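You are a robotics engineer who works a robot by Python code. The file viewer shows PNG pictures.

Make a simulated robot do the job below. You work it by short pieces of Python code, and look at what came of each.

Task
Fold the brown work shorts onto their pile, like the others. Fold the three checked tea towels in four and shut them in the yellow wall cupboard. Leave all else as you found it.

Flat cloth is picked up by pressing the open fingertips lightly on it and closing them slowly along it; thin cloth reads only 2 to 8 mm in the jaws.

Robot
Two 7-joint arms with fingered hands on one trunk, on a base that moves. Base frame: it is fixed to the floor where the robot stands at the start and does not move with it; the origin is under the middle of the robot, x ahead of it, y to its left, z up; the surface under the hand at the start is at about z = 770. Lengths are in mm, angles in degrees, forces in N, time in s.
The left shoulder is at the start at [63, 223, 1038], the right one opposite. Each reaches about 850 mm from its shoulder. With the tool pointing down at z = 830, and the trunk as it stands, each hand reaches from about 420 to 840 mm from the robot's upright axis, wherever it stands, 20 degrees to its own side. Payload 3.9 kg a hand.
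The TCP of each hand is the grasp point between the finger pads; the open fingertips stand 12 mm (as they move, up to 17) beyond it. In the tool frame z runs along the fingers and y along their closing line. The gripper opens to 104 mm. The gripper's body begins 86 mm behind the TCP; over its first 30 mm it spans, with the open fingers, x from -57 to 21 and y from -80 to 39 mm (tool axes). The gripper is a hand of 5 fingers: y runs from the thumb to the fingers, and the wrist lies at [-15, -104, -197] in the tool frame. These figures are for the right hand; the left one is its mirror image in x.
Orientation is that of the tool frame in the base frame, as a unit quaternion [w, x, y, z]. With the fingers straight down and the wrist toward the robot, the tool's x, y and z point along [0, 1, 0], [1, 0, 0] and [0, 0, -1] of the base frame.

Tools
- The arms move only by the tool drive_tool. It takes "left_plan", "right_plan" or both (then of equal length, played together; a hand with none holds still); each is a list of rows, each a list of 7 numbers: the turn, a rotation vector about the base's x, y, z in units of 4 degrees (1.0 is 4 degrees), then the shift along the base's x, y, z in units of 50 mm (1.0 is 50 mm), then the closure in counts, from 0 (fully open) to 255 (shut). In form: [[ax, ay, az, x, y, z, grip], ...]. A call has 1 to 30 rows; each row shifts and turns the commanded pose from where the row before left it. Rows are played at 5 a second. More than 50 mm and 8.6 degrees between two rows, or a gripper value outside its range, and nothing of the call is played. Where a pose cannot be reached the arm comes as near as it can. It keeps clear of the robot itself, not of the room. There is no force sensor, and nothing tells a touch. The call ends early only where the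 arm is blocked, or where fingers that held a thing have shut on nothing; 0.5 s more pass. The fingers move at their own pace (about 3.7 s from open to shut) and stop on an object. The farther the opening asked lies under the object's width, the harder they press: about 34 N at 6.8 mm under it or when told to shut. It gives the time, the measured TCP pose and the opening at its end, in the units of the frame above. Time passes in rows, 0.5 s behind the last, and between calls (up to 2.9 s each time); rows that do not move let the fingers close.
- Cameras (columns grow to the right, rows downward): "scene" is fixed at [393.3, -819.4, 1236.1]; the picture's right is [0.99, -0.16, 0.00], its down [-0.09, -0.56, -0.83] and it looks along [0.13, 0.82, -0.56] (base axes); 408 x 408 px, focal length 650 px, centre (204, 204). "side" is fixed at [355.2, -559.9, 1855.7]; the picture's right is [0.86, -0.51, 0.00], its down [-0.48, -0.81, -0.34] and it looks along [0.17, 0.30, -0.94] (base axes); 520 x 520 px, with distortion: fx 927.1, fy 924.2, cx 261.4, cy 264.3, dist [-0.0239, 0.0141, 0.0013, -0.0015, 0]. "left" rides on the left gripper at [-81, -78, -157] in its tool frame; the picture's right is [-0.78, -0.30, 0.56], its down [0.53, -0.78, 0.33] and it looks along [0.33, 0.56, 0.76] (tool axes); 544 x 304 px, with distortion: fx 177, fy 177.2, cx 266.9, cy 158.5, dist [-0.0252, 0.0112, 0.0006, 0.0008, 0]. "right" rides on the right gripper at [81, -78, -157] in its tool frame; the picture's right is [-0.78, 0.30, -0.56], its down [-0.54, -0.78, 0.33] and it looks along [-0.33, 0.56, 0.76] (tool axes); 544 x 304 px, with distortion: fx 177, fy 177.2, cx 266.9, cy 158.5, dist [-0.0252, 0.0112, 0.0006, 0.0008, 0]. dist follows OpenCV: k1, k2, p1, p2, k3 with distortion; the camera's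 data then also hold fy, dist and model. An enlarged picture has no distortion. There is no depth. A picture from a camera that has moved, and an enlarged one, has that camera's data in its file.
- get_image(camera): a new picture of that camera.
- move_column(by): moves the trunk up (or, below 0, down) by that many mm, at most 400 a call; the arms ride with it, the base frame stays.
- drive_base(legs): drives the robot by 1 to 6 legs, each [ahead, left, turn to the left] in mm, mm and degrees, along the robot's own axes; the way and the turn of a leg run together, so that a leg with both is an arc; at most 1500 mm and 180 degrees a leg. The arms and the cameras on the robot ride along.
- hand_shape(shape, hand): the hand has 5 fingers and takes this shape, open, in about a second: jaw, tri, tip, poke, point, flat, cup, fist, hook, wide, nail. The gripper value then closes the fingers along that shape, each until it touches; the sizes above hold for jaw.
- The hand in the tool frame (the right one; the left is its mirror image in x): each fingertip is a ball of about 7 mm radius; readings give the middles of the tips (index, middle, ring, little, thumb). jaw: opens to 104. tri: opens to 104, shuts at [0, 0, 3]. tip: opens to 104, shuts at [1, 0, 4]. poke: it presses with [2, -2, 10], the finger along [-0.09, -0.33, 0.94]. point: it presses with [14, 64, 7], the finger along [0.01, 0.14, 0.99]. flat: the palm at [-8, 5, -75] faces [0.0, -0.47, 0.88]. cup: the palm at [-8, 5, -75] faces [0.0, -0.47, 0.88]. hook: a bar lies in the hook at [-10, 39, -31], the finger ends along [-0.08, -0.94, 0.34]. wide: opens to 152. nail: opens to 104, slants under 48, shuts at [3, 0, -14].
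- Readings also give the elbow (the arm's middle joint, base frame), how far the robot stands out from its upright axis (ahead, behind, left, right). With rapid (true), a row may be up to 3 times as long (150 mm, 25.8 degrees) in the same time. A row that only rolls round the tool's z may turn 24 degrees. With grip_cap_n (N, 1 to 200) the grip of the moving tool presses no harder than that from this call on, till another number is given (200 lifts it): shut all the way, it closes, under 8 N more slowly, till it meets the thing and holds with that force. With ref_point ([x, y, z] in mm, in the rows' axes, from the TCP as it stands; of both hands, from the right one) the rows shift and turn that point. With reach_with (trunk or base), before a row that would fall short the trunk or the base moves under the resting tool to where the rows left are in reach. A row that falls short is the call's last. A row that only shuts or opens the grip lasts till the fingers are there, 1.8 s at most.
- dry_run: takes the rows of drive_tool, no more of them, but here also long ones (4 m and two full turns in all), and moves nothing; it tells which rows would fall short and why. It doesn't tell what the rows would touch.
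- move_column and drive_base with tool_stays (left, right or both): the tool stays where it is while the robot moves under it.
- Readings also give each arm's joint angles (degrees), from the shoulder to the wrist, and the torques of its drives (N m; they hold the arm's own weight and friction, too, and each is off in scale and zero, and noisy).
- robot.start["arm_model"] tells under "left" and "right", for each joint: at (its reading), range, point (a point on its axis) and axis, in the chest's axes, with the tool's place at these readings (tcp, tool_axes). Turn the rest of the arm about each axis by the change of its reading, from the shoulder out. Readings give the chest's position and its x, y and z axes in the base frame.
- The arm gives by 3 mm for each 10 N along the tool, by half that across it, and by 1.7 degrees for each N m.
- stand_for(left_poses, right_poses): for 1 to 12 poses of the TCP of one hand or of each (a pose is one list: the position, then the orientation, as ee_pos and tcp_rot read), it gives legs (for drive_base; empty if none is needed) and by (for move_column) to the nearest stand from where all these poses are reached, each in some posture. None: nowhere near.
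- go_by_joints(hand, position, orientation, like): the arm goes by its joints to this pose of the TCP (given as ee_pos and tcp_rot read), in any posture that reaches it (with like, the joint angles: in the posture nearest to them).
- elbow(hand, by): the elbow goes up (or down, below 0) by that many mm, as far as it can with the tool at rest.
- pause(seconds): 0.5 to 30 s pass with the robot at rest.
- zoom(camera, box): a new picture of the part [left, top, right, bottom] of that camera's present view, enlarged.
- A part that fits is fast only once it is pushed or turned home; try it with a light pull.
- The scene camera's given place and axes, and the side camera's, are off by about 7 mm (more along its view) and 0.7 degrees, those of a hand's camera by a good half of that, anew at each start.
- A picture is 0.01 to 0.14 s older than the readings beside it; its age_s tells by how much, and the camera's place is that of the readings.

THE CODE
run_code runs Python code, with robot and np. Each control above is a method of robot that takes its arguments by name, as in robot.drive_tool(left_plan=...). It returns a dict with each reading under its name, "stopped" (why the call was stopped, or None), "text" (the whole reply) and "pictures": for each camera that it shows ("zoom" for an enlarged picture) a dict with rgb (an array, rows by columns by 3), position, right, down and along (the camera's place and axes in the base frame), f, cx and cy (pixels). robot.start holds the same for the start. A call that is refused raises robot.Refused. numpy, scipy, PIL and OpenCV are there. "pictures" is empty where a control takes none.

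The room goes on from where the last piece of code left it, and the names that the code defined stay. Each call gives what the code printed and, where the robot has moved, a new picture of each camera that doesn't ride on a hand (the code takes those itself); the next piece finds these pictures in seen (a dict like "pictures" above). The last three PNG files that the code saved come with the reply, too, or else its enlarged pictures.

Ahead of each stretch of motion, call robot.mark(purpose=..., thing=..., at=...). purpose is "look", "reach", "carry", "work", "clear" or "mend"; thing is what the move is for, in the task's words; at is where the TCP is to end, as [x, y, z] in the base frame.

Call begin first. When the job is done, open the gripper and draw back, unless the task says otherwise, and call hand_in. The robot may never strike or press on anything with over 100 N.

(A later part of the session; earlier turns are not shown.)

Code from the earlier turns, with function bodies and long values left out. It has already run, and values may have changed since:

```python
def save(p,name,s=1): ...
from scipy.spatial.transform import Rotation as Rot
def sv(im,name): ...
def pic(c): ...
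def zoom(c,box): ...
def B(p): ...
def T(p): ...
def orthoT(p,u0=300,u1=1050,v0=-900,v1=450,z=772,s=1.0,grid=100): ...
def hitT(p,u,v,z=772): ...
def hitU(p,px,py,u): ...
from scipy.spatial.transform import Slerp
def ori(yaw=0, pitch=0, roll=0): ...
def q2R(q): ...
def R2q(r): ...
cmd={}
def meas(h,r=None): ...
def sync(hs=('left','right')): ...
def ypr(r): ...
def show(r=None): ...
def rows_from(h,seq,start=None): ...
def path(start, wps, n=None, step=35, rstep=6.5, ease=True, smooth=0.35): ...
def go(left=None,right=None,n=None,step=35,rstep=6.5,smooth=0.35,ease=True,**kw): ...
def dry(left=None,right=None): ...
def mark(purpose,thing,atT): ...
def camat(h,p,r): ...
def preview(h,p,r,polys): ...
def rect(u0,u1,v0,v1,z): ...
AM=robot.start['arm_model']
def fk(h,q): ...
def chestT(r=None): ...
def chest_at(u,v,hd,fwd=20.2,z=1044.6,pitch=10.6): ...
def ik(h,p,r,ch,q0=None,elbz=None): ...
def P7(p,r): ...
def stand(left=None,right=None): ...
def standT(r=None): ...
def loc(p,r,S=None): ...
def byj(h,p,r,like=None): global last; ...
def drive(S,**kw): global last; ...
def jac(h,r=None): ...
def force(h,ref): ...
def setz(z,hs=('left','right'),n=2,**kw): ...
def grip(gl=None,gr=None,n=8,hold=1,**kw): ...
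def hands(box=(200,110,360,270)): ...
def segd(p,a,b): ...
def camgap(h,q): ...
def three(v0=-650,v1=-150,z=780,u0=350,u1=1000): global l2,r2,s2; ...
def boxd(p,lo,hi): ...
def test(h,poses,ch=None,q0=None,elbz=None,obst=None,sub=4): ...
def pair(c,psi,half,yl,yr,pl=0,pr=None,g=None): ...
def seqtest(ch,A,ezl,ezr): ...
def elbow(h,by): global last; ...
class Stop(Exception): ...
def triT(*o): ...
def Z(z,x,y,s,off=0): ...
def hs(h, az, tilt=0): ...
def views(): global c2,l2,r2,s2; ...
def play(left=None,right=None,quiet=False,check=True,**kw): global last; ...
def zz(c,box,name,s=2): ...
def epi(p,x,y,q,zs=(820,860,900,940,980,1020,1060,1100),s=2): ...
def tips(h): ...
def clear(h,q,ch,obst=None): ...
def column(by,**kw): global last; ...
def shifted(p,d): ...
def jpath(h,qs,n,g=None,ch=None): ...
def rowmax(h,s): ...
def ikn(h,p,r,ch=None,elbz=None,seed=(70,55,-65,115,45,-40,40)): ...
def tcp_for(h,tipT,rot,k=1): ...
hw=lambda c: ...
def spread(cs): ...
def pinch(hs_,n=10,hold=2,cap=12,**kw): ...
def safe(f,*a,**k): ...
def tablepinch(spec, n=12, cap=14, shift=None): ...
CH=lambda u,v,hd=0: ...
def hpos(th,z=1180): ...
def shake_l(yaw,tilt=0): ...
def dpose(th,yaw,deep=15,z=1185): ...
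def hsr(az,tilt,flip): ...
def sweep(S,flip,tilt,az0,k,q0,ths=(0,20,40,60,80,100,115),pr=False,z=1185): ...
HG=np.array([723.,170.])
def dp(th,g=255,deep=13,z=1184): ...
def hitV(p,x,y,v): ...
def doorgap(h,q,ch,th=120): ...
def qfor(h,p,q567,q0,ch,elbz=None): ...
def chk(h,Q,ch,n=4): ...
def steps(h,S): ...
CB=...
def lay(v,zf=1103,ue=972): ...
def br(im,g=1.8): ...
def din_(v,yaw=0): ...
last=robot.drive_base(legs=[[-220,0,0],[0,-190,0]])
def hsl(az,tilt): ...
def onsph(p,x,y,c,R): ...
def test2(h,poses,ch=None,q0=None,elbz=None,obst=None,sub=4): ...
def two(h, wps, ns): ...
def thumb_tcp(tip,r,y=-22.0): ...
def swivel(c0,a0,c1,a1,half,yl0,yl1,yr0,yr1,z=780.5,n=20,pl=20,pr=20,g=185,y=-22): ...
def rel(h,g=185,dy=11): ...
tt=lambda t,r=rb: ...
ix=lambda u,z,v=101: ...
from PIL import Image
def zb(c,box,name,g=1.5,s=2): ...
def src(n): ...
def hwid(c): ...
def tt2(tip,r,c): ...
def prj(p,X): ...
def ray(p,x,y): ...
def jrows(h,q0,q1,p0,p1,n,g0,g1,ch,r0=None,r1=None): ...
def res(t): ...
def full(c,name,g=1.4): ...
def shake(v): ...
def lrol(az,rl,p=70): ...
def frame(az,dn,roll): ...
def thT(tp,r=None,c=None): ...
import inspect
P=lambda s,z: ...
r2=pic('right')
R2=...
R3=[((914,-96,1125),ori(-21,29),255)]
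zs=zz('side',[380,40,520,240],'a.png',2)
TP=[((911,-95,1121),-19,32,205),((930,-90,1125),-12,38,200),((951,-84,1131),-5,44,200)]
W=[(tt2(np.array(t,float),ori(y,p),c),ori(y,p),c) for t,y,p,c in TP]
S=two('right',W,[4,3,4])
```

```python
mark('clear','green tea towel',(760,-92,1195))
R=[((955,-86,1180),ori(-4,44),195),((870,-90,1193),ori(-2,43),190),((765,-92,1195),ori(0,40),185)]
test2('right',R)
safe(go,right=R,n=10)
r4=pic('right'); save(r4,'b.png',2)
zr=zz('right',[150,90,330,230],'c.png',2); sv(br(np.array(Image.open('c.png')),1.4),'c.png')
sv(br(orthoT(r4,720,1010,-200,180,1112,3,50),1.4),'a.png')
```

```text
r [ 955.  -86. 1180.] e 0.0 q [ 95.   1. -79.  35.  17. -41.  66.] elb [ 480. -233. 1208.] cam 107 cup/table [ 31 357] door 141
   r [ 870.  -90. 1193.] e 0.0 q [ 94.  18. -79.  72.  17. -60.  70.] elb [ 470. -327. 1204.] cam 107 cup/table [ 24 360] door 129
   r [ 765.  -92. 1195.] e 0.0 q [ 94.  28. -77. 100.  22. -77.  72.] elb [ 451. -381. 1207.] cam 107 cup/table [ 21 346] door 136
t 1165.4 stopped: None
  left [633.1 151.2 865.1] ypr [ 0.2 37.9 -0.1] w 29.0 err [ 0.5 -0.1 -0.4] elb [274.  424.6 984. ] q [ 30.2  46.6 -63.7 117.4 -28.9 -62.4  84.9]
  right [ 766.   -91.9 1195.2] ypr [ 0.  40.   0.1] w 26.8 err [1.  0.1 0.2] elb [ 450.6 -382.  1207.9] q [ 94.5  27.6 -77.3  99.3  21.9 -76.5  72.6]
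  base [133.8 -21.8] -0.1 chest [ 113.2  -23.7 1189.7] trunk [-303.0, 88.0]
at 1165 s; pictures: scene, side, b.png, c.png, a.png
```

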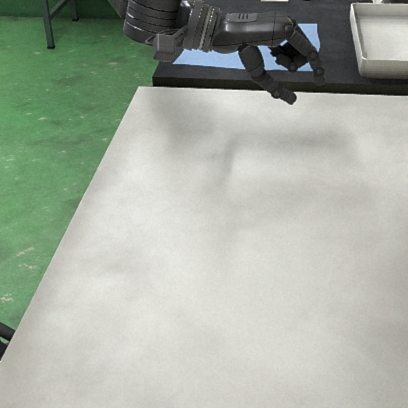

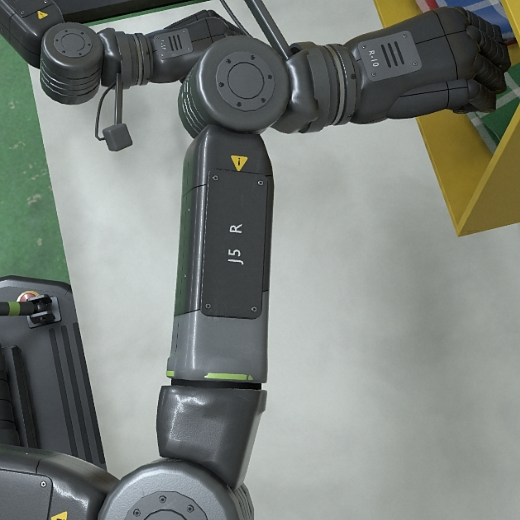

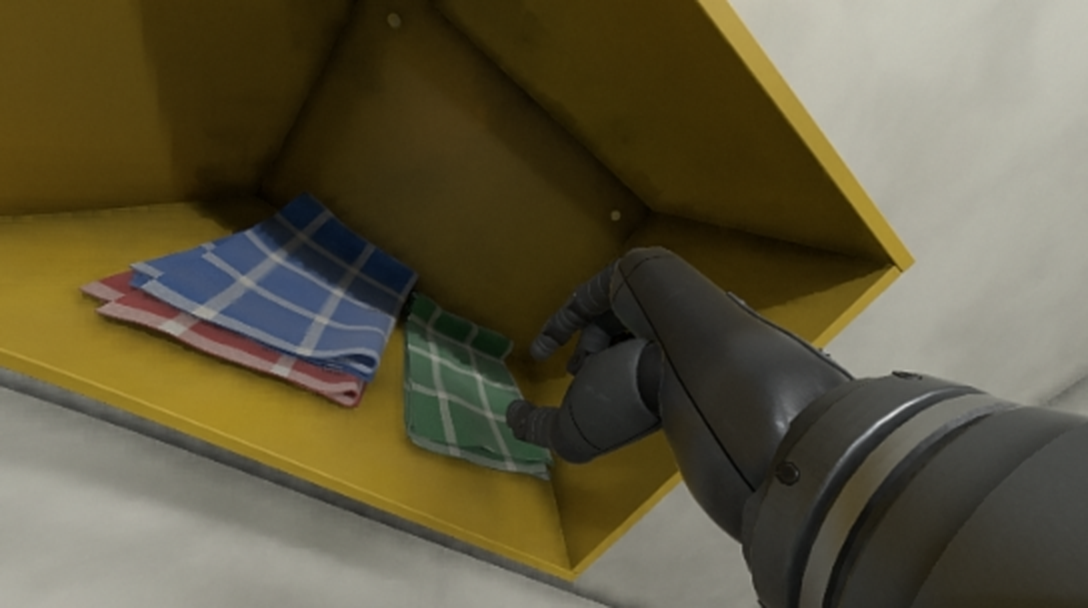

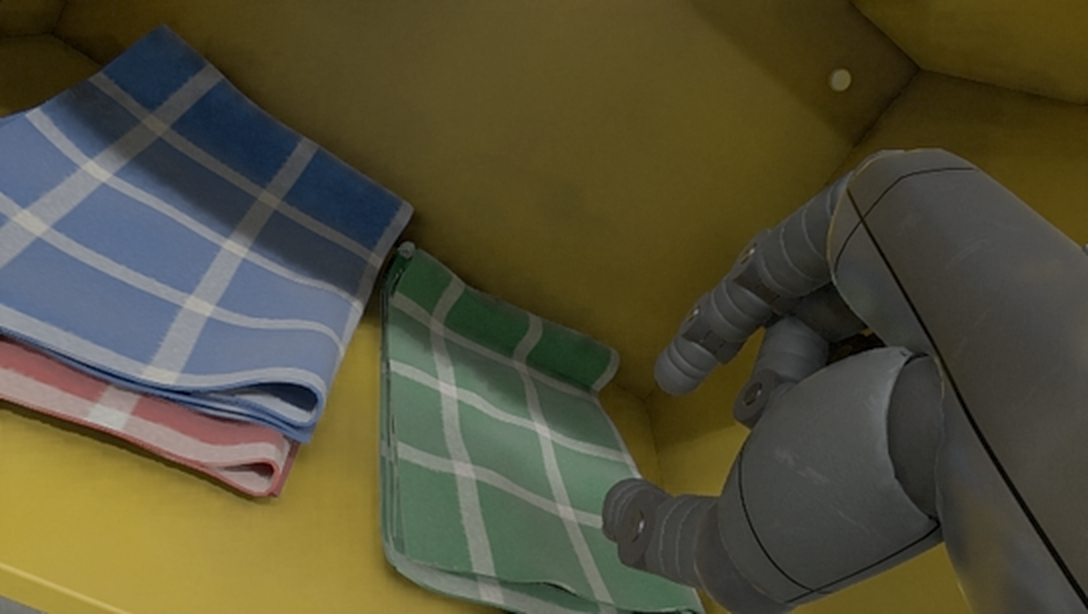

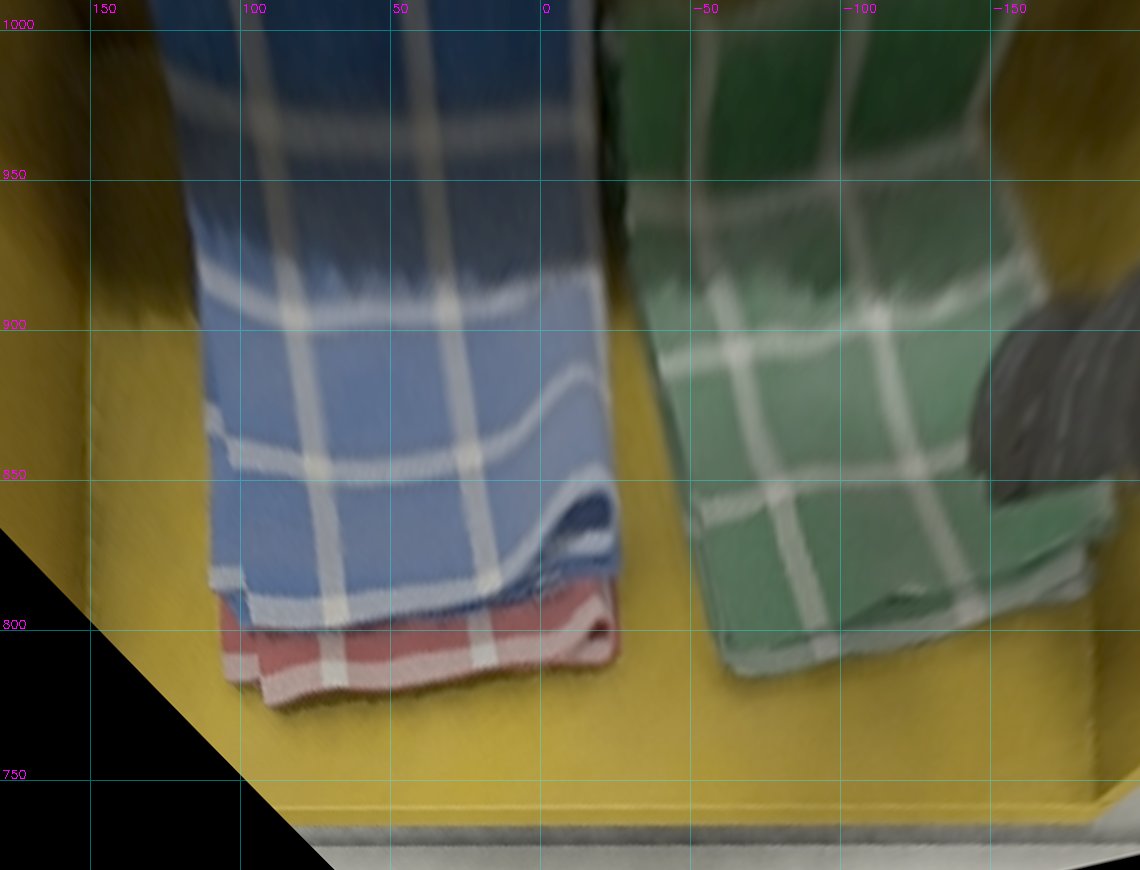

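```python
for nm,x,y,u in (('left top',408,246,962),('mid top',530,315,972),('right top',615,350,980)):
    print(nm,[hitU(zr,x/2,y/2,uu).round() for uu in (u-15,u,u+12)])
for nm,x,y in (('blue left',162,27),('blue mid',312,140),('blue right',412,207)):
    print(nm,[hitU(zr,x/2,y/2,uu).round() for uu in (965,980,990)])
zz('right',[205,135,265,185],'c.png',2); sv(br(np.array(Image.open('c.png')),2),'c.png')
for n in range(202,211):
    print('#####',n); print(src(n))
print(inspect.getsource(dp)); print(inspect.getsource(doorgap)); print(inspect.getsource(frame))
```

```text
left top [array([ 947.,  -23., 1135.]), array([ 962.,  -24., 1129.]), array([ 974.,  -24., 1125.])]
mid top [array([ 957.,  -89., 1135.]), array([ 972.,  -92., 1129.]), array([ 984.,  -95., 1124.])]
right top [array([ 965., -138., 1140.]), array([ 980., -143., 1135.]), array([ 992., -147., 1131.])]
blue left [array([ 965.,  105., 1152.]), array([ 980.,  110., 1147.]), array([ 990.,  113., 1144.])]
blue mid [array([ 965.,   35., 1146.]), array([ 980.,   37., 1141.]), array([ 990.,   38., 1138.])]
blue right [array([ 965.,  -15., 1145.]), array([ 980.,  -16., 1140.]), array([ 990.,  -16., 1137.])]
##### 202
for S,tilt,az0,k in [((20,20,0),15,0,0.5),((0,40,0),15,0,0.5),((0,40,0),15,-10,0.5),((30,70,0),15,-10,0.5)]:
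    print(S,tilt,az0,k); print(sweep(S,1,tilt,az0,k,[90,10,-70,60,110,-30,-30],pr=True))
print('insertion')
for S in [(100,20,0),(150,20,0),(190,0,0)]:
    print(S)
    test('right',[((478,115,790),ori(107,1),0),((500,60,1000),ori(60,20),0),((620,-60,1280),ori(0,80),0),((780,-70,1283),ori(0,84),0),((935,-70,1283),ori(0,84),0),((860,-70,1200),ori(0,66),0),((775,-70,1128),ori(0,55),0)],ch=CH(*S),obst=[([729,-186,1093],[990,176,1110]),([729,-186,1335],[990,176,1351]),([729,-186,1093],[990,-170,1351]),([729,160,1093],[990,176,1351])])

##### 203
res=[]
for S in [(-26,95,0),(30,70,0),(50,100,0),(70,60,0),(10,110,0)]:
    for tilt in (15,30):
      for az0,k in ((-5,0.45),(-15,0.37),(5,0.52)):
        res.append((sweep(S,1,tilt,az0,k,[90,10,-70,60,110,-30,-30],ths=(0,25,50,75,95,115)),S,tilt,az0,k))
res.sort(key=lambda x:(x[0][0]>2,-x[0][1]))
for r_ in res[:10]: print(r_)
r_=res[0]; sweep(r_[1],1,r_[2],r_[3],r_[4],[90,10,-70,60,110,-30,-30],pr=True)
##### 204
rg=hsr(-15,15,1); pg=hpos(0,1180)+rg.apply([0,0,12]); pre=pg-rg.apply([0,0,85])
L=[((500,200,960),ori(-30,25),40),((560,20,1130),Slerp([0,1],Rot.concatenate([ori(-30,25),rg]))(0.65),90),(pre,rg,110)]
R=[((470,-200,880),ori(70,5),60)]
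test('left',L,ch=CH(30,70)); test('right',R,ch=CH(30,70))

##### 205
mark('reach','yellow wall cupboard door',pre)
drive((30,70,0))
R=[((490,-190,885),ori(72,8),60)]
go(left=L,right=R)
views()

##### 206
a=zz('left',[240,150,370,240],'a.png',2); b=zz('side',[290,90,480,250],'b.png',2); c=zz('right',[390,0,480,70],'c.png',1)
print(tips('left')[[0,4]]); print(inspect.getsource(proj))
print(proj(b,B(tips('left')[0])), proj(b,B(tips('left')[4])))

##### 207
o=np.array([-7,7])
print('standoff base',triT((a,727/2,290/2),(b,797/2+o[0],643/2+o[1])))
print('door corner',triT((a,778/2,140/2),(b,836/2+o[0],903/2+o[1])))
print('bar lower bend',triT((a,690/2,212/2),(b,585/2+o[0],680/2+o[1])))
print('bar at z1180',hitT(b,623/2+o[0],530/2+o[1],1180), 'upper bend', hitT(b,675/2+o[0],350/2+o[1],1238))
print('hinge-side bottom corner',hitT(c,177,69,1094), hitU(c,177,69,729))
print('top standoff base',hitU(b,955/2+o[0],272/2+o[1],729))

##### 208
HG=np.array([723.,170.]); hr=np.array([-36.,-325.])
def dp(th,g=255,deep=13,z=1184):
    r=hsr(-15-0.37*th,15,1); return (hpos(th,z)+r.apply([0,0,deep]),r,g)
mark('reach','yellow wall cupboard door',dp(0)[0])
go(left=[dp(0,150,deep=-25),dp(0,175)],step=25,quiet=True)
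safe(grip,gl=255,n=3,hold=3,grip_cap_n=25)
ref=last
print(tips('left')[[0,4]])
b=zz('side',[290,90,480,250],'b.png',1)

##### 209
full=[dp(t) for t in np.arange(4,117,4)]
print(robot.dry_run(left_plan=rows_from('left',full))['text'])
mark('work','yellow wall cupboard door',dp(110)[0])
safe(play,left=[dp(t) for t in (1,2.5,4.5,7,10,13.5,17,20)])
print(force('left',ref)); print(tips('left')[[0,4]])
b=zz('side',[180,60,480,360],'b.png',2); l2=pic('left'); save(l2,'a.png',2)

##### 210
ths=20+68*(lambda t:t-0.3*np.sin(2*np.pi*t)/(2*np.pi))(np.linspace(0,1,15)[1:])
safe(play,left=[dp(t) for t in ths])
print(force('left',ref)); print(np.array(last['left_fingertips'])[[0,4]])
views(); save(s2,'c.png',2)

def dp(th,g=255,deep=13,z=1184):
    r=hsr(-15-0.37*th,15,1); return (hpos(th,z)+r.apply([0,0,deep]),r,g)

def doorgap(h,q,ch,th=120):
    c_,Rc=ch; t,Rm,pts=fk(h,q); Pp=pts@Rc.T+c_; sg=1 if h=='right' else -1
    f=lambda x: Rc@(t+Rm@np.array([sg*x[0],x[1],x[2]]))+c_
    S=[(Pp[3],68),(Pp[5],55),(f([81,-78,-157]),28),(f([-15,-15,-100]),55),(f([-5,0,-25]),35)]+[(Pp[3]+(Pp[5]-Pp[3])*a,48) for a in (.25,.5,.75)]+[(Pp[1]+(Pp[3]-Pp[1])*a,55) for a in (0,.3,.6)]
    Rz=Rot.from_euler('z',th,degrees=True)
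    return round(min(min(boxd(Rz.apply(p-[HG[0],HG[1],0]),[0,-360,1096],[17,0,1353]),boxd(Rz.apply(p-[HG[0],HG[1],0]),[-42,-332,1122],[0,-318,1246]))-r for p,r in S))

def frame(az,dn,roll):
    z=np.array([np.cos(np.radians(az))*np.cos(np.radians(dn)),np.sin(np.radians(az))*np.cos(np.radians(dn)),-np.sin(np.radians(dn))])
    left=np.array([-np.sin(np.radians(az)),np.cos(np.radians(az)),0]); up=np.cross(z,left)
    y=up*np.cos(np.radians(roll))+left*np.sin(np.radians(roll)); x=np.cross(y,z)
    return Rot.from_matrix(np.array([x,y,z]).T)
at 1165 s; pictures: c.png
```

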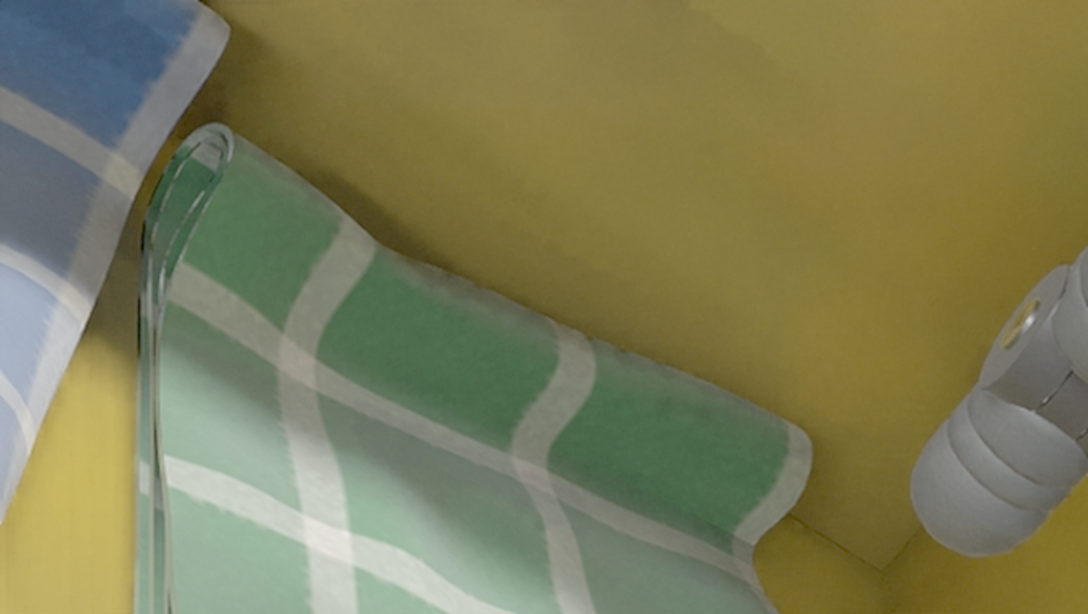

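```python
zq_=zz('right',[205,135,265,185],'c.png',2)
print('back corner',hitT(zq_,880/2,568/2,1103), hitT(zq_,795/2,518/2,1103))
for nm,x,y in (('x33/s150',303,365),('x83/s150',530,468),('right edge s150',742,555),('left edge s150',175,285),('x33/s100',328,535)):
    print(nm,hitT(zq_,x/2,y/2,1110).round(),hitT(zq_,x/2,y/2,1114).round())
for nm,x,y,v in (('apex33',362,240,-50),('apex83',577,335,-99),('apex right',800,428,-141),('apex left',218,125,-20)):
    print(nm,hitV(zq_,x/2,y/2,v).round(),[hitU(zq_,x/2,y/2,uu).round() for uu in (970,985)])
im=r2['rgb']; sv(br(np.array(Image.fromarray(im[160:250,185:330]).resize((1160,720),Image.BICUBIC)),2),'a.png')
```

```text
back corner [1022.7 -193.3 1103. ] [1021.  -169.6 1103. ]
x33/s150 [ 944.  -56. 1110.] [ 935.  -54. 1114.]
x83/s150 [ 956. -100. 1110.] [ 947.  -97. 1114.]
right edge s150 [ 972. -147. 1110.] [ 963. -144. 1114.]
left edge s150 [ 945.  -32. 1110.] [ 936.  -31. 1114.]
x33/s100 [ 897.  -67. 1110.] [ 890.  -66. 1114.]
apex33 [ 934.  -50. 1138.] [array([ 970.,  -54., 1124.]), array([ 985.,  -56., 1118.])]
apex83 [ 987.  -99. 1124.] [array([ 970.,  -95., 1131.]), array([ 985.,  -99., 1125.])]
apex right [ 974. -141. 1137.] [array([ 970., -139., 1139.]), array([ 985., -145., 1133.])]
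apex left [ 868.  -20. 1167.] [array([ 970.,  -24., 1128.]), array([ 985.,  -24., 1122.])]
at 1165 s; pictures: c.png, a.png
```

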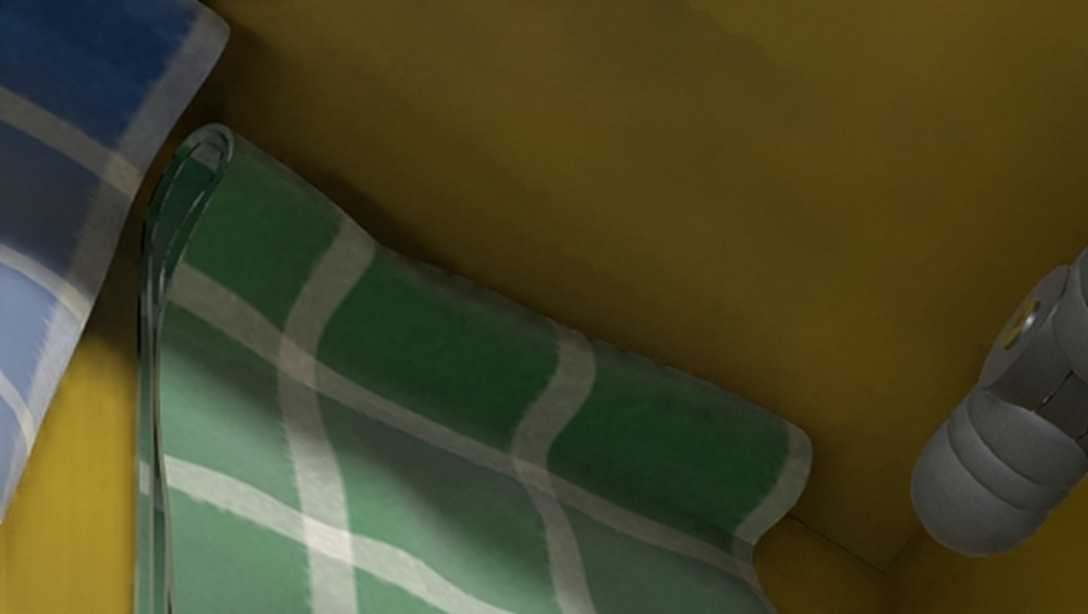

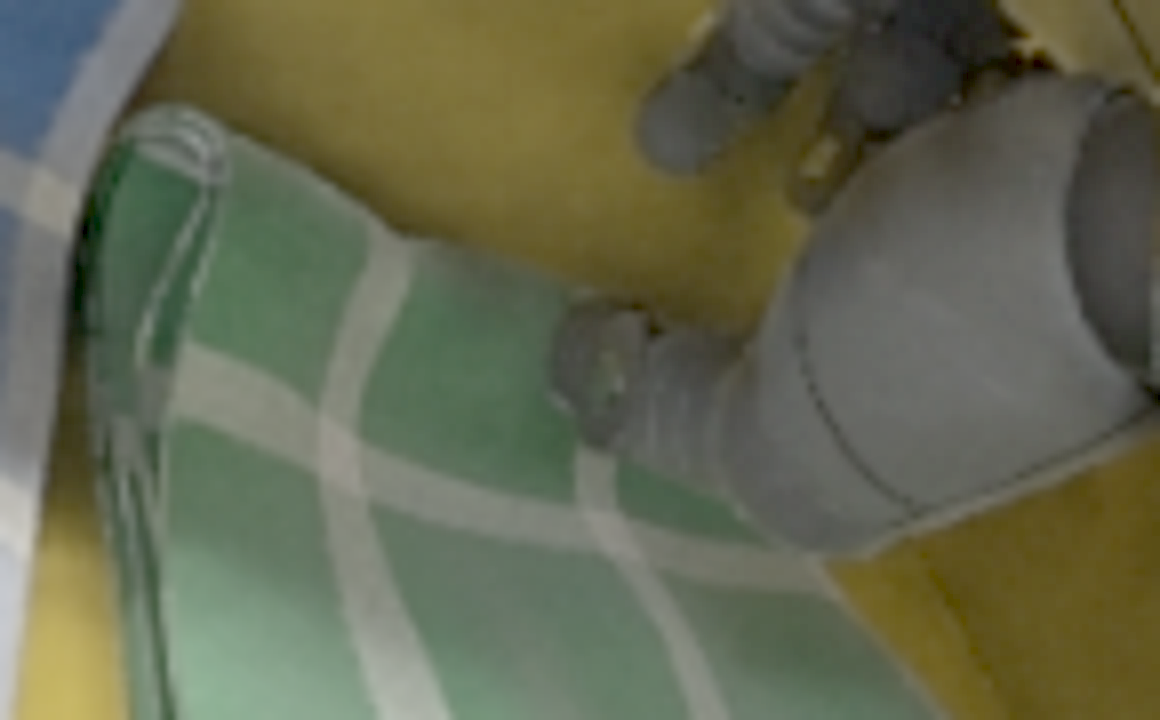

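```python
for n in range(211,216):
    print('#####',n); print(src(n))
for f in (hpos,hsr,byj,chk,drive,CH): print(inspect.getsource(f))
l2=pic('left'); save(l2,'a.png',2)
```

```text
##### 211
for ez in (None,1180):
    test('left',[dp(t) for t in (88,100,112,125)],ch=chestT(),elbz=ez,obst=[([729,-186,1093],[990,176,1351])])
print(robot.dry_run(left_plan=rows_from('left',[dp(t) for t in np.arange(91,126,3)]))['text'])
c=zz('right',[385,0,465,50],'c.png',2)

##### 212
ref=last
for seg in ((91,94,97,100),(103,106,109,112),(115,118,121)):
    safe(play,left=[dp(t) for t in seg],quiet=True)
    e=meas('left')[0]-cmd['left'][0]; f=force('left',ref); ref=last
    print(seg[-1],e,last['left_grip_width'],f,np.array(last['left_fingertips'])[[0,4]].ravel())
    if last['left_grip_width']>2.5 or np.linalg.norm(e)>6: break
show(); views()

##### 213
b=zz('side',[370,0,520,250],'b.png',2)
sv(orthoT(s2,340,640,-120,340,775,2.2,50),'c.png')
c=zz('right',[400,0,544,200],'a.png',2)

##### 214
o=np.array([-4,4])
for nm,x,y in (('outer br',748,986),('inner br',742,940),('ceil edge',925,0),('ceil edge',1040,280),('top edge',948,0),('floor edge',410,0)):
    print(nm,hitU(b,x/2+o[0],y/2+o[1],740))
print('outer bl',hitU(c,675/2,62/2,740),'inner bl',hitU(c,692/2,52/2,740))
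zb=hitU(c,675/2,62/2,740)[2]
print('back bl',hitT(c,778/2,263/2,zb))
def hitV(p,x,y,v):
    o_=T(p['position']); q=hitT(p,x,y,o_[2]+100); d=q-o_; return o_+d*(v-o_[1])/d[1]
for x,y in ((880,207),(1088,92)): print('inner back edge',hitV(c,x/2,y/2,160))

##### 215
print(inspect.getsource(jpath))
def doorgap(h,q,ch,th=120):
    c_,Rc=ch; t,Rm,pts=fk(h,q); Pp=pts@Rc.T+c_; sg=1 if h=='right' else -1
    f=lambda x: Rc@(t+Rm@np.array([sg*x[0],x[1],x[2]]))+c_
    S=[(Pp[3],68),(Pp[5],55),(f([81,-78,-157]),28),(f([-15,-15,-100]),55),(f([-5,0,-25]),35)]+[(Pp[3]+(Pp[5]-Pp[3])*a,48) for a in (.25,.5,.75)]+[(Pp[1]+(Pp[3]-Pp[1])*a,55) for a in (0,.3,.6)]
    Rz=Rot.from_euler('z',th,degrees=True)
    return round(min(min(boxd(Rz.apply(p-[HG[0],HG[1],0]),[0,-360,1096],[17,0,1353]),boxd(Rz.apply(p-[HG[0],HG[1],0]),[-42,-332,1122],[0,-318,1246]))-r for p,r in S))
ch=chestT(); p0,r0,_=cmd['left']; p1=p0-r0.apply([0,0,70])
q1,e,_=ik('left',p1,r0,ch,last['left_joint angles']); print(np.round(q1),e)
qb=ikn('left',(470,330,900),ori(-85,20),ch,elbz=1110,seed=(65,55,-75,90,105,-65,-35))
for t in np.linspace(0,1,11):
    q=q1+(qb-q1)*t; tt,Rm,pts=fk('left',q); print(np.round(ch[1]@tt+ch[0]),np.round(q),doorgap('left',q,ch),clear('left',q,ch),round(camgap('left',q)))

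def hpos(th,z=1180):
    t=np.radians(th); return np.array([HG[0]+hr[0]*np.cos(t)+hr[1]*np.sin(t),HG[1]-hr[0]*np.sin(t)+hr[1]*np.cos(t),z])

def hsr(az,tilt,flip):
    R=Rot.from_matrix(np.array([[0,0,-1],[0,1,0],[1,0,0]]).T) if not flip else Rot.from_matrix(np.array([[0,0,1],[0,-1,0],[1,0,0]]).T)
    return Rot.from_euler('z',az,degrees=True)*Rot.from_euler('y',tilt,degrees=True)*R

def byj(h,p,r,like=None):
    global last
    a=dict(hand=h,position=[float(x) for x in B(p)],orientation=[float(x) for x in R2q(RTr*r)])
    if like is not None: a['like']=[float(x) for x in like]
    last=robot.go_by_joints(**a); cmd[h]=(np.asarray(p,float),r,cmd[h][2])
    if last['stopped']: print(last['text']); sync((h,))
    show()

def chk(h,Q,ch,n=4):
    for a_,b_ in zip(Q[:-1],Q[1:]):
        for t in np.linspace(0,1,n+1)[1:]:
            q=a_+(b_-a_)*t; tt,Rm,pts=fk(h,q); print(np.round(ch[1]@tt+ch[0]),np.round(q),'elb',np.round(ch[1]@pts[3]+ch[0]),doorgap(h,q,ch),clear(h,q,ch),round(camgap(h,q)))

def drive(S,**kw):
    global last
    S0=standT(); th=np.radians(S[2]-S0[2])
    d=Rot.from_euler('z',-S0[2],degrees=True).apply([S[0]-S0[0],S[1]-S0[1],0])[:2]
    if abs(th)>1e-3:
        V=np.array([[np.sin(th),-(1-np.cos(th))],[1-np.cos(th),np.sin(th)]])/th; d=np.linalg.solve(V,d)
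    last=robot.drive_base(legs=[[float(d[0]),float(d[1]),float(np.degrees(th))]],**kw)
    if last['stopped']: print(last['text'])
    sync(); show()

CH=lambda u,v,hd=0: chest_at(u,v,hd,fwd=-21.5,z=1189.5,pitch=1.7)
at 1165 s; pictures: a.png
```

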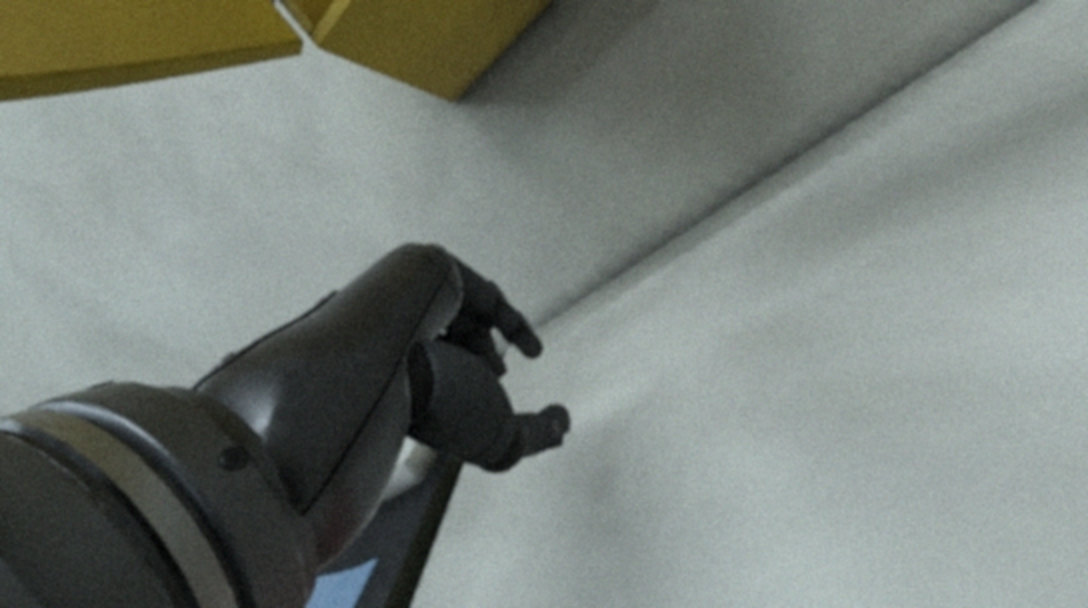

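```python
pts=[hitT(l2,x/2,y/2,1096) for x,y in ((2,100),(150,78),(300,54))]; print(pts)
dd=pts[0]-pts[2]; print('angle',np.degrees(np.arctan2(-dd[0],-dd[1])))
ch=CH(30,70)
pre=dp(120,130,deep=-55); print(pre[0])
sl=Slerp([0,1],Rot.concatenate([ori(-25,38),pre[1]]))
L=[((500,335,905),ori(-25,38),170),((450,440,1020),sl(0.55),150),((425,445,1150),sl(0.92),135),pre]
q=test2('left',L,ch=ch)
q=test2('left',[dp(t) for t in (120,105,90,75,60,45,30,15,0,-3)],ch=ch,q0=q)
R=[((580,-110,1130),ori(3,38),185),((520,-200,1010),ori(8,34),185),((490,-230,915),ori(12,32),185)]
q=test2('right',R,ch=ch)
print([doorgap('right',q,ch,t) for t in (0,20,40,60,90)])
```

```text
[array([ 612.3,  231.8, 1096. ]), array([ 652.4,  207.2, 1096. ]), array([ 721.7,  168.5, 1096. ])]
angle 120.05703107566158
[ 432.5  409.4 1198.2]
   l [500. 335. 905.] e 0.0 q [ 23.  75. -52. 117. -37. -16. 105.] elb [  96.  608. 1100.] cam 107 cup/table [293  85] door 73
   l [ 450.  440. 1020.] e 46.2 q [ 108.   84. -145.   90. -149.  -72.  170.] elb [  96.  620. 1185.] cam 107 cup/table [354  98] door 63
   l [ 425.  445. 1150.] e 50.2 q [ 122.   69. -145.   66. -162. -109.  170.] elb [ 165.  598. 1238.] cam 107 cup/table [439 106] door 63
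   l [ 432.  409. 1198.] e 51.1 q [ 129.   64. -145.   68. -162. -109.  170.] elb [ 180.  585. 1268.] cam 107 cup/table [404 221] door 28
   l [ 466.  353. 1181.] e 34.2 q [ 129.   60. -145.   76. -162.  -96.  170.] elb [ 194.  575. 1280.] cam 107 cup/table [344 262] door -29
   l [ 426.  279. 1181.] e 43.8 q [ 136.   67. -145.  101. -162.  -72.  170.] elb [ 157.  593. 1271.] cam 107 cup/table [329 252] door -43
   l [ 406.  197. 1181.] e 41.1 q [ 143.   68. -145.  123. -161.  -43.  170.] elb [ 144.  595. 1281.] cam 107 cup/table [327 254] door -48
   l [ 409.  112. 1181.] e 20.1 q [ 144.   55. -139.  130. -144.  -21.  168.] elb [ 181.  555. 1337.] cam 107 cup/table [334 274] door 1
   l [ 434.   31. 1181.] e 0.0 q [ 120.   45. -109.  128. -137.    3.  163.] elb [ 266.  515. 1297.] cam 107 cup/table [322 312] door 17
   l [ 478.  -41. 1181.] e 0.0 q [ 109.   30.  -98.  117. -142.   16.  167.] elb [ 328.  444. 1270.] cam 107 cup/table [298 343] door 16
   l [ 541.  -99. 1181.] e 0.0 q [ 106.   17.  -97.  100. -143.   19.  168.] elb [ 357.  373. 1266.] cam 107 cup/table [245 343] door -10
   l [ 616. -139. 1181.] e 0.0 q [ 107.    5. -101.   79. -138.   14.  167.] elb [ 364.  304. 1274.] cam 107 cup/table [169 343] door -27
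   l [ 699. -158. 1181.] e 0.0 q [ 114.  -12. -125.   51. -118.   -3.  170.] elb [ 345.  211. 1300.] cam 107 cup/table [ 86 343] door -6
   l [ 716. -159. 1181.] e 0.9 q [ 118.  -20. -145.   43.  -98.  -12.  170.] elb [ 327.  172. 1307.] cam 107 cup/table [ 70 342] door 77
   r [ 580. -110. 1130.] e 0.0 q [ 86.  55. -77. 124.  22. -69.  75.] elb [ 252. -408. 1176.] cam 107 cup/table [146 294] door 171
   r [ 520. -200. 1010.] e 0.0 q [ 71.  78. -84. 130.   7. -45.  82.] elb [ 130. -467. 1161.] cam 107 cup/table [192 258] door 302
   r [ 490. -230.  915.] e 0.0 q [ 57.  82. -88. 124. -20. -32. 101.] elb [ 103. -472. 1153.] cam 107 cup/table [242 165] door 402
[245, 165, 136, 175, 320]
at 1165 s; pictures: none, as the robot has not moved
```

```python
print([ (j['range']) for j in robot.start['arm_model']['left']['joints']] if 'joints' in robot.start['arm_model']['left'] else robot.start['arm_model']['left'].keys())
ch=CH(30,70)
qp=ikn('left',pre[0],pre[1],ch,seed=(90,50,-75,80,110,-60,-35)); print(np.round(qp))
q=test2('left',[dp(t) for t in (120,105,90,75,60,45,30,15,0,-3)],ch=ch,q0=qp)
```

```text
dict_keys(['at', 'range', 'point', 'axis', 'slides', 'tcp', 'tool_axes'])
  ikn left [  69.   75.  -46.   80.  161. -100. -152.] e 0.0 elb [ 142.  609. 1163.] cam 95 (406, 313)
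[  69.   75.  -46.   80.  161. -100. -152.]
   l [ 466.  353. 1181.] e 0.0 q [  69.   69.  -48.   83.  157.  -92. -151.] elb [ 175.  595. 1149.] cam 96 cup/table [354 295] door -33
   l [ 426.  279. 1181.] e 0.0 q [  65.   76.  -48.  107.  158.  -69. -147.] elb [ 136.  610. 1158.] cam 99 cup/table [349 295] door -35
   l [ 406.  197. 1181.] e 0.0 q [  68.   74.  -51.  123.  149.  -48. -134.] elb [ 151.  605. 1156.] cam 104 cup/table [343 295] door -28
   l [ 409.  112. 1181.] e 0.0 q [  81.   62.  -65.  130.  122.  -30. -107.] elb [ 214.  577. 1164.] cam 106 cup/table [334 297] door 1
   l [ 434.   31. 1181.] e 0.0 q [ 89.  46. -75. 128.  80. -24. -64.] elb [ 289.  518. 1184.] cam 107 cup/table [322 307] door 17
   l [ 478.  -41. 1181.] e 0.0 q [ 86.  29. -73. 117.  58. -33. -47.] elb [ 343.  436. 1166.] cam 107 cup/table [298 279] door 10
   l [ 541.  -99. 1181.] e 0.0 q [ 86.  16. -74. 100.  51. -34. -45.] elb [ 368.  364. 1165.] cam 107 cup/table [245 276] door -23
   l [ 616. -139. 1181.] e 0.0 q [ 89.   4. -76.  79.  53. -29. -50.] elb [ 376.  301. 1178.] cam 107 cup/table [169 279] door -38
   l [ 699. -158. 1181.] e 0.0 q [ 92.  -8. -77.  51.  70. -23. -69.] elb [ 370.  232. 1195.] cam 107 cup/table [ 86 302] door -13
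   l [ 716. -159. 1181.] e 0.0 q [ 92. -11. -75.  43.  76. -22. -78.] elb [ 365.  213. 1196.] cam 107 cup/table [ 70 330] door 42
at 1165 s; pictures: none, as the robot has not moved
```

```python
print(np.array(AM['left']['range']).tolist())
HS=[((-6,22,-15),8),((-8,42,-40),10),((-8,52,-75),14),((11,50,-72),13),((43,48,-75),13),((11,28,-35),11),((28,26,-38),11),((43,24,-45),11),((0,-20,-20),9),((-2,-35,-55),13),((0,-42,-95),22),((15,10,-100),42),((15,-35,-135),42),((15,-104,-197),55),((-81,-78,-157),28),((-40,-90,-170),22)]
def dgap(pts,th):
    Rz=Rot.from_euler('z',th,degrees=True)
    return min(min(boxd(Rz.apply(p-[HG[0],HG[1],0]),[0,-360,1096],[17,0,1353]),boxd(Rz.apply(p-[HG[0],HG[1],0]),[-42,-332,1122],[0,-318,1246]))-r for p,r in pts)
def handS(p,r): return [(p+r.apply(x),rad) for x,rad in HS]
def armS(q,ch):
    t,Rm,pts=fk('left',q); Pp=pts@ch[1].T+ch[0]
    return [(Pp[3],68),(Pp[5],55)]+[(Pp[3]+(Pp[5]-Pp[3])*a_,48) for a_ in (.25,.5,.75)]+[(Pp[1]+(Pp[3]-Pp[1])*a_,60) for a_ in (0,.3,.6)]
def push(th,rc,zc,y120,y0,pit,off=0,g=255):
    t=np.radians(th); e=np.array([-np.sin(t),-np.cos(t),0]); n=np.array([-np.cos(t),np.sin(t),0])
    r=ori(y0+(y120-y0)*th/120,pit); tip=np.array([HG[0],HG[1],zc])+e*rc+n*(7+off)
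    return (tip-r.apply([-4,0,4]),r,g)
ch=chestT(); q00=np.array(last['left_joint angles']); res=[]
for rc in (190,230):
  for y120,y0 in ((-65,-20),(-78,-20)):
    for pit in (65,85):
        q=np.array([60,55,-70,100,60,-70,20.]); out=[]
        for th in (120,95,70,45,20,0):
            p,r,_=push(th,rc,1135,y120,y0,pit); q,e,pts=ik('left',p,r,ch,q)
            out.append((round(e,1),round(dgap(handS(p,r),th)),round(dgap(armS(q,ch),th)),round(camgap('left',q)),np.round(q).astype(int).tolist()))
        print(rc,y120,y0,pit); [print('    ',o) for o in out]
```

```text
[[-66.0, 170.0], [-23.0, 147.0], [-147.0, 147.0], [2.0, 144.0], [-164.0, 164.0], [-115.0, 115.0], [-172.0, 172.0]]
190 -65 -20 65
     (np.float64(0.0), 2, 49, 83, [25, 29, 29, 99, 116, -84, -48])
     (np.float64(0.0), 4, 96, 98, [15, 20, 29, 123, 102, -72, -38])
     (np.float64(0.0), 5, 133, 105, [13, 8, 17, 137, 75, -64, -29])
     (np.float64(0.0), 7, 169, 106, [15, -8, 2, 137, 45, -60, -28])
     (np.float64(0.0), 7, 174, 107, [18, -20, -6, 125, 24, -50, -31])
     (np.float64(0.0), 7, 158, 107, [25, -21, -9, 112, 10, -39, -22])
190 -65 -20 85
     (np.float64(78.0), 7, 65, 104, [158, 123, -145, 116, 162, -42, -78])
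     (np.float64(70.2), 11, 103, 107, [150, 120, -145, 132, 162, -24, -83])
     (np.float64(0.0), 14, 135, 107, [106, 69, -138, 130, 87, 64, -18])
     (np.float64(0.0), 16, 167, 107, [98, 49, -129, 129, 110, 75, -41])
     (np.float64(0.0), 16, 163, 107, [94, 34, -121, 117, 124, 81, -50])
     (np.float64(0.0), 16, 148, 107, [92, 27, -117, 104, 131, 81, -51])
190 -78 -20 65
     (np.float64(0.0), 4, 56, 72, [32, 33, 22, 87, 125, -93, -52])
     (np.float64(0.0), 5, 111, 93, [19, 24, 25, 114, 112, -76, -42])
     (np.float64(0.0), 6, 150, 104, [15, 13, 17, 131, 86, -64, -32])
     (np.float64(0.0), 7, 179, 106, [16, -3, 3, 134, 53, -59, -27])
     (np.float64(0.0), 7, 172, 107, [19, -17, -6, 125, 27, -51, -29])
     (np.float64(0.0), 7, 158, 107, [25, -21, -9, 112, 10, -39, -22])
190 -78 -20 85
     (np.float64(0.0), 10, 73, 69, [29, 21, 29, 84, 131, -92, -56])
     (np.float64(0.0), 13, 118, 85, [16, 9, 30, 110, 120, -77, -54])
     (np.float64(0.0), 15, 151, 94, [10, -4, 22, 125, 102, -63, -57])
     (np.float64(0.0), 16, 167, 100, [8, -17, 9, 127, 81, -52, -65])
     (np.float64(0.0), 16, 161, 107, [11, -21, -2, 117, 71, -32, -74])
     (np.float64(0.0), 16, 148, 107, [19, -21, -6, 104, 73, -16, -84])
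230 -65 -20 65
     (np.float64(25.6), -1, 78, 97, [157, 113, -145, 109, 162, -53, -78])
     (np.float64(8.4), 4, 101, 107, [148, 114, -145, 131, 162, -29, -82])
     (np.float64(8.6), 5, 130, 107, [127, 81, -145, 142, 100, 31, -23])
     (np.float64(0.0), 7, 151, 107, [117, 46, -135, 142, 141, 67, -51])
     (np.float64(0.0), 7, 174, 107, [112, 28, -125, 126, 157, 76, -53])
     (np.float64(0.0), 7, 158, 107, [105, 22, -118, 109, 162, 72, -58])
230 -65 -20 85
     (np.float64(48.9), 0, 87, 95, [168, 138, -145, 112, 153, -56, -72])
     (np.float64(47.5), 11, 118, 104, [164, 145, -145, 132, 137, -44, -63])
     (np.float64(108.0), 14, 206, 107, [164, 145, -145, 142, 121, -40, -49])
     (np.float64(203.4), 16, 327, 107, [168, 145, -145, 142, 114, -43, -43])
     (np.float64(0.0), 16, 163, 107, [84, 32, -109, 117, 123, 77, -60])
     (np.float64(0.0), 16, 148, 107, [83, 23, -105, 101, 128, 75, -59])
230 -78 -20 65
     (np.float64(0.0), 4, 67, 73, [28, 32, 29, 90, 126, -98, -48])
     (np.float64(0.0), 5, 111, 93, [16, 20, 33, 121, 112, -81, -38])
     (np.float64(0.0), 6, 138, 103, [12, 6, 20, 139, 83, -70, -30])
     (np.float64(0.0), 7, 159, 105, [12, -12, 0, 140, 46, -64, -30])
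     (np.float64(0.0), 7, 172, 107, [16, -21, -12, 125, 20, -48, -28])
     (np.float64(0.0), 7, 158, 107, [25, -21, -15, 109, 0, -36, -12])
230 -78 -20 85
     (np.float64(73.6), 10, 96, 91, [168, 134, -145, 109, 156, -62, -68])
     (np.float64(57.9), 13, 129, 101, [168, 145, -145, 128, 139, -52, -59])
     (np.float64(108.1), 15, 206, 107, [165, 145, -145, 142, 122, -42, -46])
     (np.float64(201.6), 16, 327, 107, [168, 145, -145, 142, 115, -44, -42])
     (np.float64(0.0), 16, 161, 107, [84, 33, -109, 117, 122, 74, -57])
     (np.float64(0.0), 16, 148, 107, [83, 23, -105, 101, 128, 75, -59])
at 1165 s; pictures: none, as the robot has not moved
```

```python
rgL=np.array(AM['left']['range'],float)
def simpath(poses,ch,q,ths=None,pr=False):
    em=0;mm=999;dh=999;da=999;cg=999;Q=[]
    for i,(p,r,_) in enumerate(poses):
        q,e,pts=ik('left',p,r,ch,q); em=max(em,e); mm=min(mm,np.min(np.minimum(q-rgL[:,0],rgL[:,1]-q)))
        th=120 if ths is None else ths[i]
        h_=dgap(handS(p,r),th); a_=dgap(armS(q,ch),th); dh=min(dh,h_); da=min(da,a_); cg=min(cg,camgap('left',q)); Q.append(q)
        if pr: print(np.round(p),round(th),'e',round(e,1),np.round(q),'elb',np.round(pts[3]),'hand',round(h_),'arm',round(a_),clear('left',q,ch,CB))
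    return q,(round(em,1),round(mm),round(dh),round(da),round(cg),round(float(np.abs(np.diff(Q,axis=0)).max())))
base0=standT(); print(base0)
for S in ((30,-22),(-10,-22),(-10,40)):
  ch=CH(*S); st=(cmd['left'][0]+[S[0]-base0[0],S[1]-base0[1],0],cmd['left'][1],185)
  for rc,y120,y0,pit in ((190,-68,-15,70),(230,-75,-15,70),(190,-70,-15,55),(160,-65,-10,70)):
    pre=push(120,rc,1135,y120,y0,pit,off=30)
    W=[((pre[0][0]-10,pre[0][1]+10,985),ori(y120*0.7,50),230),pre]
    q,o1=simpath(path(st,W,12),ch,q00)
    ths=np.linspace(120,0,13); q2,o2=simpath([push(t,rc,1135,y120,y0,pit) for t in ths],ch,q,ths)
    print(S,rc,y120,y0,pit,o1,o2,np.round(q),np.round(q2))
```

```text
[133.8 -21.8  -0.1]
(30, -22) 190 -68 -15 70 (np.float64(0.0), 26, 28, 47, 73, 20) (np.float64(0.0), 27, 4, 67, 81, 14) [ 49.  51. -24.  61. -23.  74.  97.] [ 57.  16. -53.  87. -39. -36.  79.]
(30, -22) 230 -75 -15 70 (np.float64(0.0), 25, 22, 58, 57, 26) (np.float64(0.0), 22, 5, 90, 67, 17) [ 49.  51. -20.  58. -24.  86. 101.] [ 59.  11. -56.  83. -42. -39.  82.]
(30, -22) 190 -70 -15 55 (np.float64(0.0), 26, 29, 47, 71, 20) (np.float64(0.0), 26, -1, 67, 80, 33) [ 60.  54. -33.  60. -33.  77. 105.] [  97.   23. -102.   88.   -5.  -50.  104.]
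(30, -22) 160 -65 -10 70 (np.float64(0.0), 27, 10, 41, 79, 19) (np.float64(0.0), 30, -9, 51, 87, 13) [ 53.  50. -30.  60. -21.  69.  95.] [ 54.  17. -50.  89. -40. -39.  76.]
(-10, -22) 190 -68 -15 70 (np.float64(0.0), 27, 27, 53, 65, 20) (np.float64(0.0), 34, 4, 64, 76, 16) [ 61.  46. -34.  46. -22.  79.  94.] [ 59.  11. -49.  75. -44. -28.  82.]
(-10, -22) 230 -75 -15 70 (np.float64(0.0), 24, 22, 66, 47, 22) (np.float64(0.0), 30, 5, 85, 60, 20) [ 61.  46. -29.  41. -25.  91.  97.] [ 62.   7. -54.  71. -47. -32.  87.]
(-10, -22) 190 -70 -15 55 (np.float64(0.0), 27, 28, 53, 63, 20) (np.float64(0.0), 35, -1, 62, 74, 21) [ 71.  47. -42.  44. -33.  82. 101.] [  98.   19. -104.   77.   -6.  -43.  108.]
(-10, -22) 160 -65 -10 70 (np.float64(0.0), 27, 10, 44, 71, 20) (np.float64(0.0), 35, -9, 45, 82, 15) [ 64.  44. -38.  44. -20.  75.  91.] [ 56.  12. -46.  78. -44. -32.  78.]
(-10, 40) 190 -68 -15 70 (np.float64(0.0), 27, 30, 60, 82, 18) (np.float64(0.0), 25, 4, 67, 89, 14) [ 57.  47. -38.  60. -18.  67.  93.] [ 60.   2. -50.  68. -50. -31.  84.]
(-10, 40) 230 -75 -15 70 (np.float64(0.0), 26, 22, 76, 68, 19) (np.float64(0.0), 21, 5, 90, 77, 16) [ 56.  47. -33.  58. -20.  78.  96.] [ 64.  -2. -55.  62. -52. -34.  90.]
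(-10, 40) 190 -70 -15 55 (np.float64(0.0), 27, 29, 60, 81, 18) (np.float64(0.0), 33, -1, 70, 88, 18) [ 68.  49. -47.  59. -29.  69. 102.] [  96.   10. -103.   70.   -4.  -45.  105.]
(-10, 40) 160 -65 -10 70 (np.float64(0.0), 27, 10, 50, 87, 18) (np.float64(0.0), 26, -9, 56, 94, 13) [ 61.  45. -42.  57. -17.  62.  90.] [ 58.   3. -48.  71. -49. -35.  80.]
at 1165 s; pictures: none, as the robot has not moved
```

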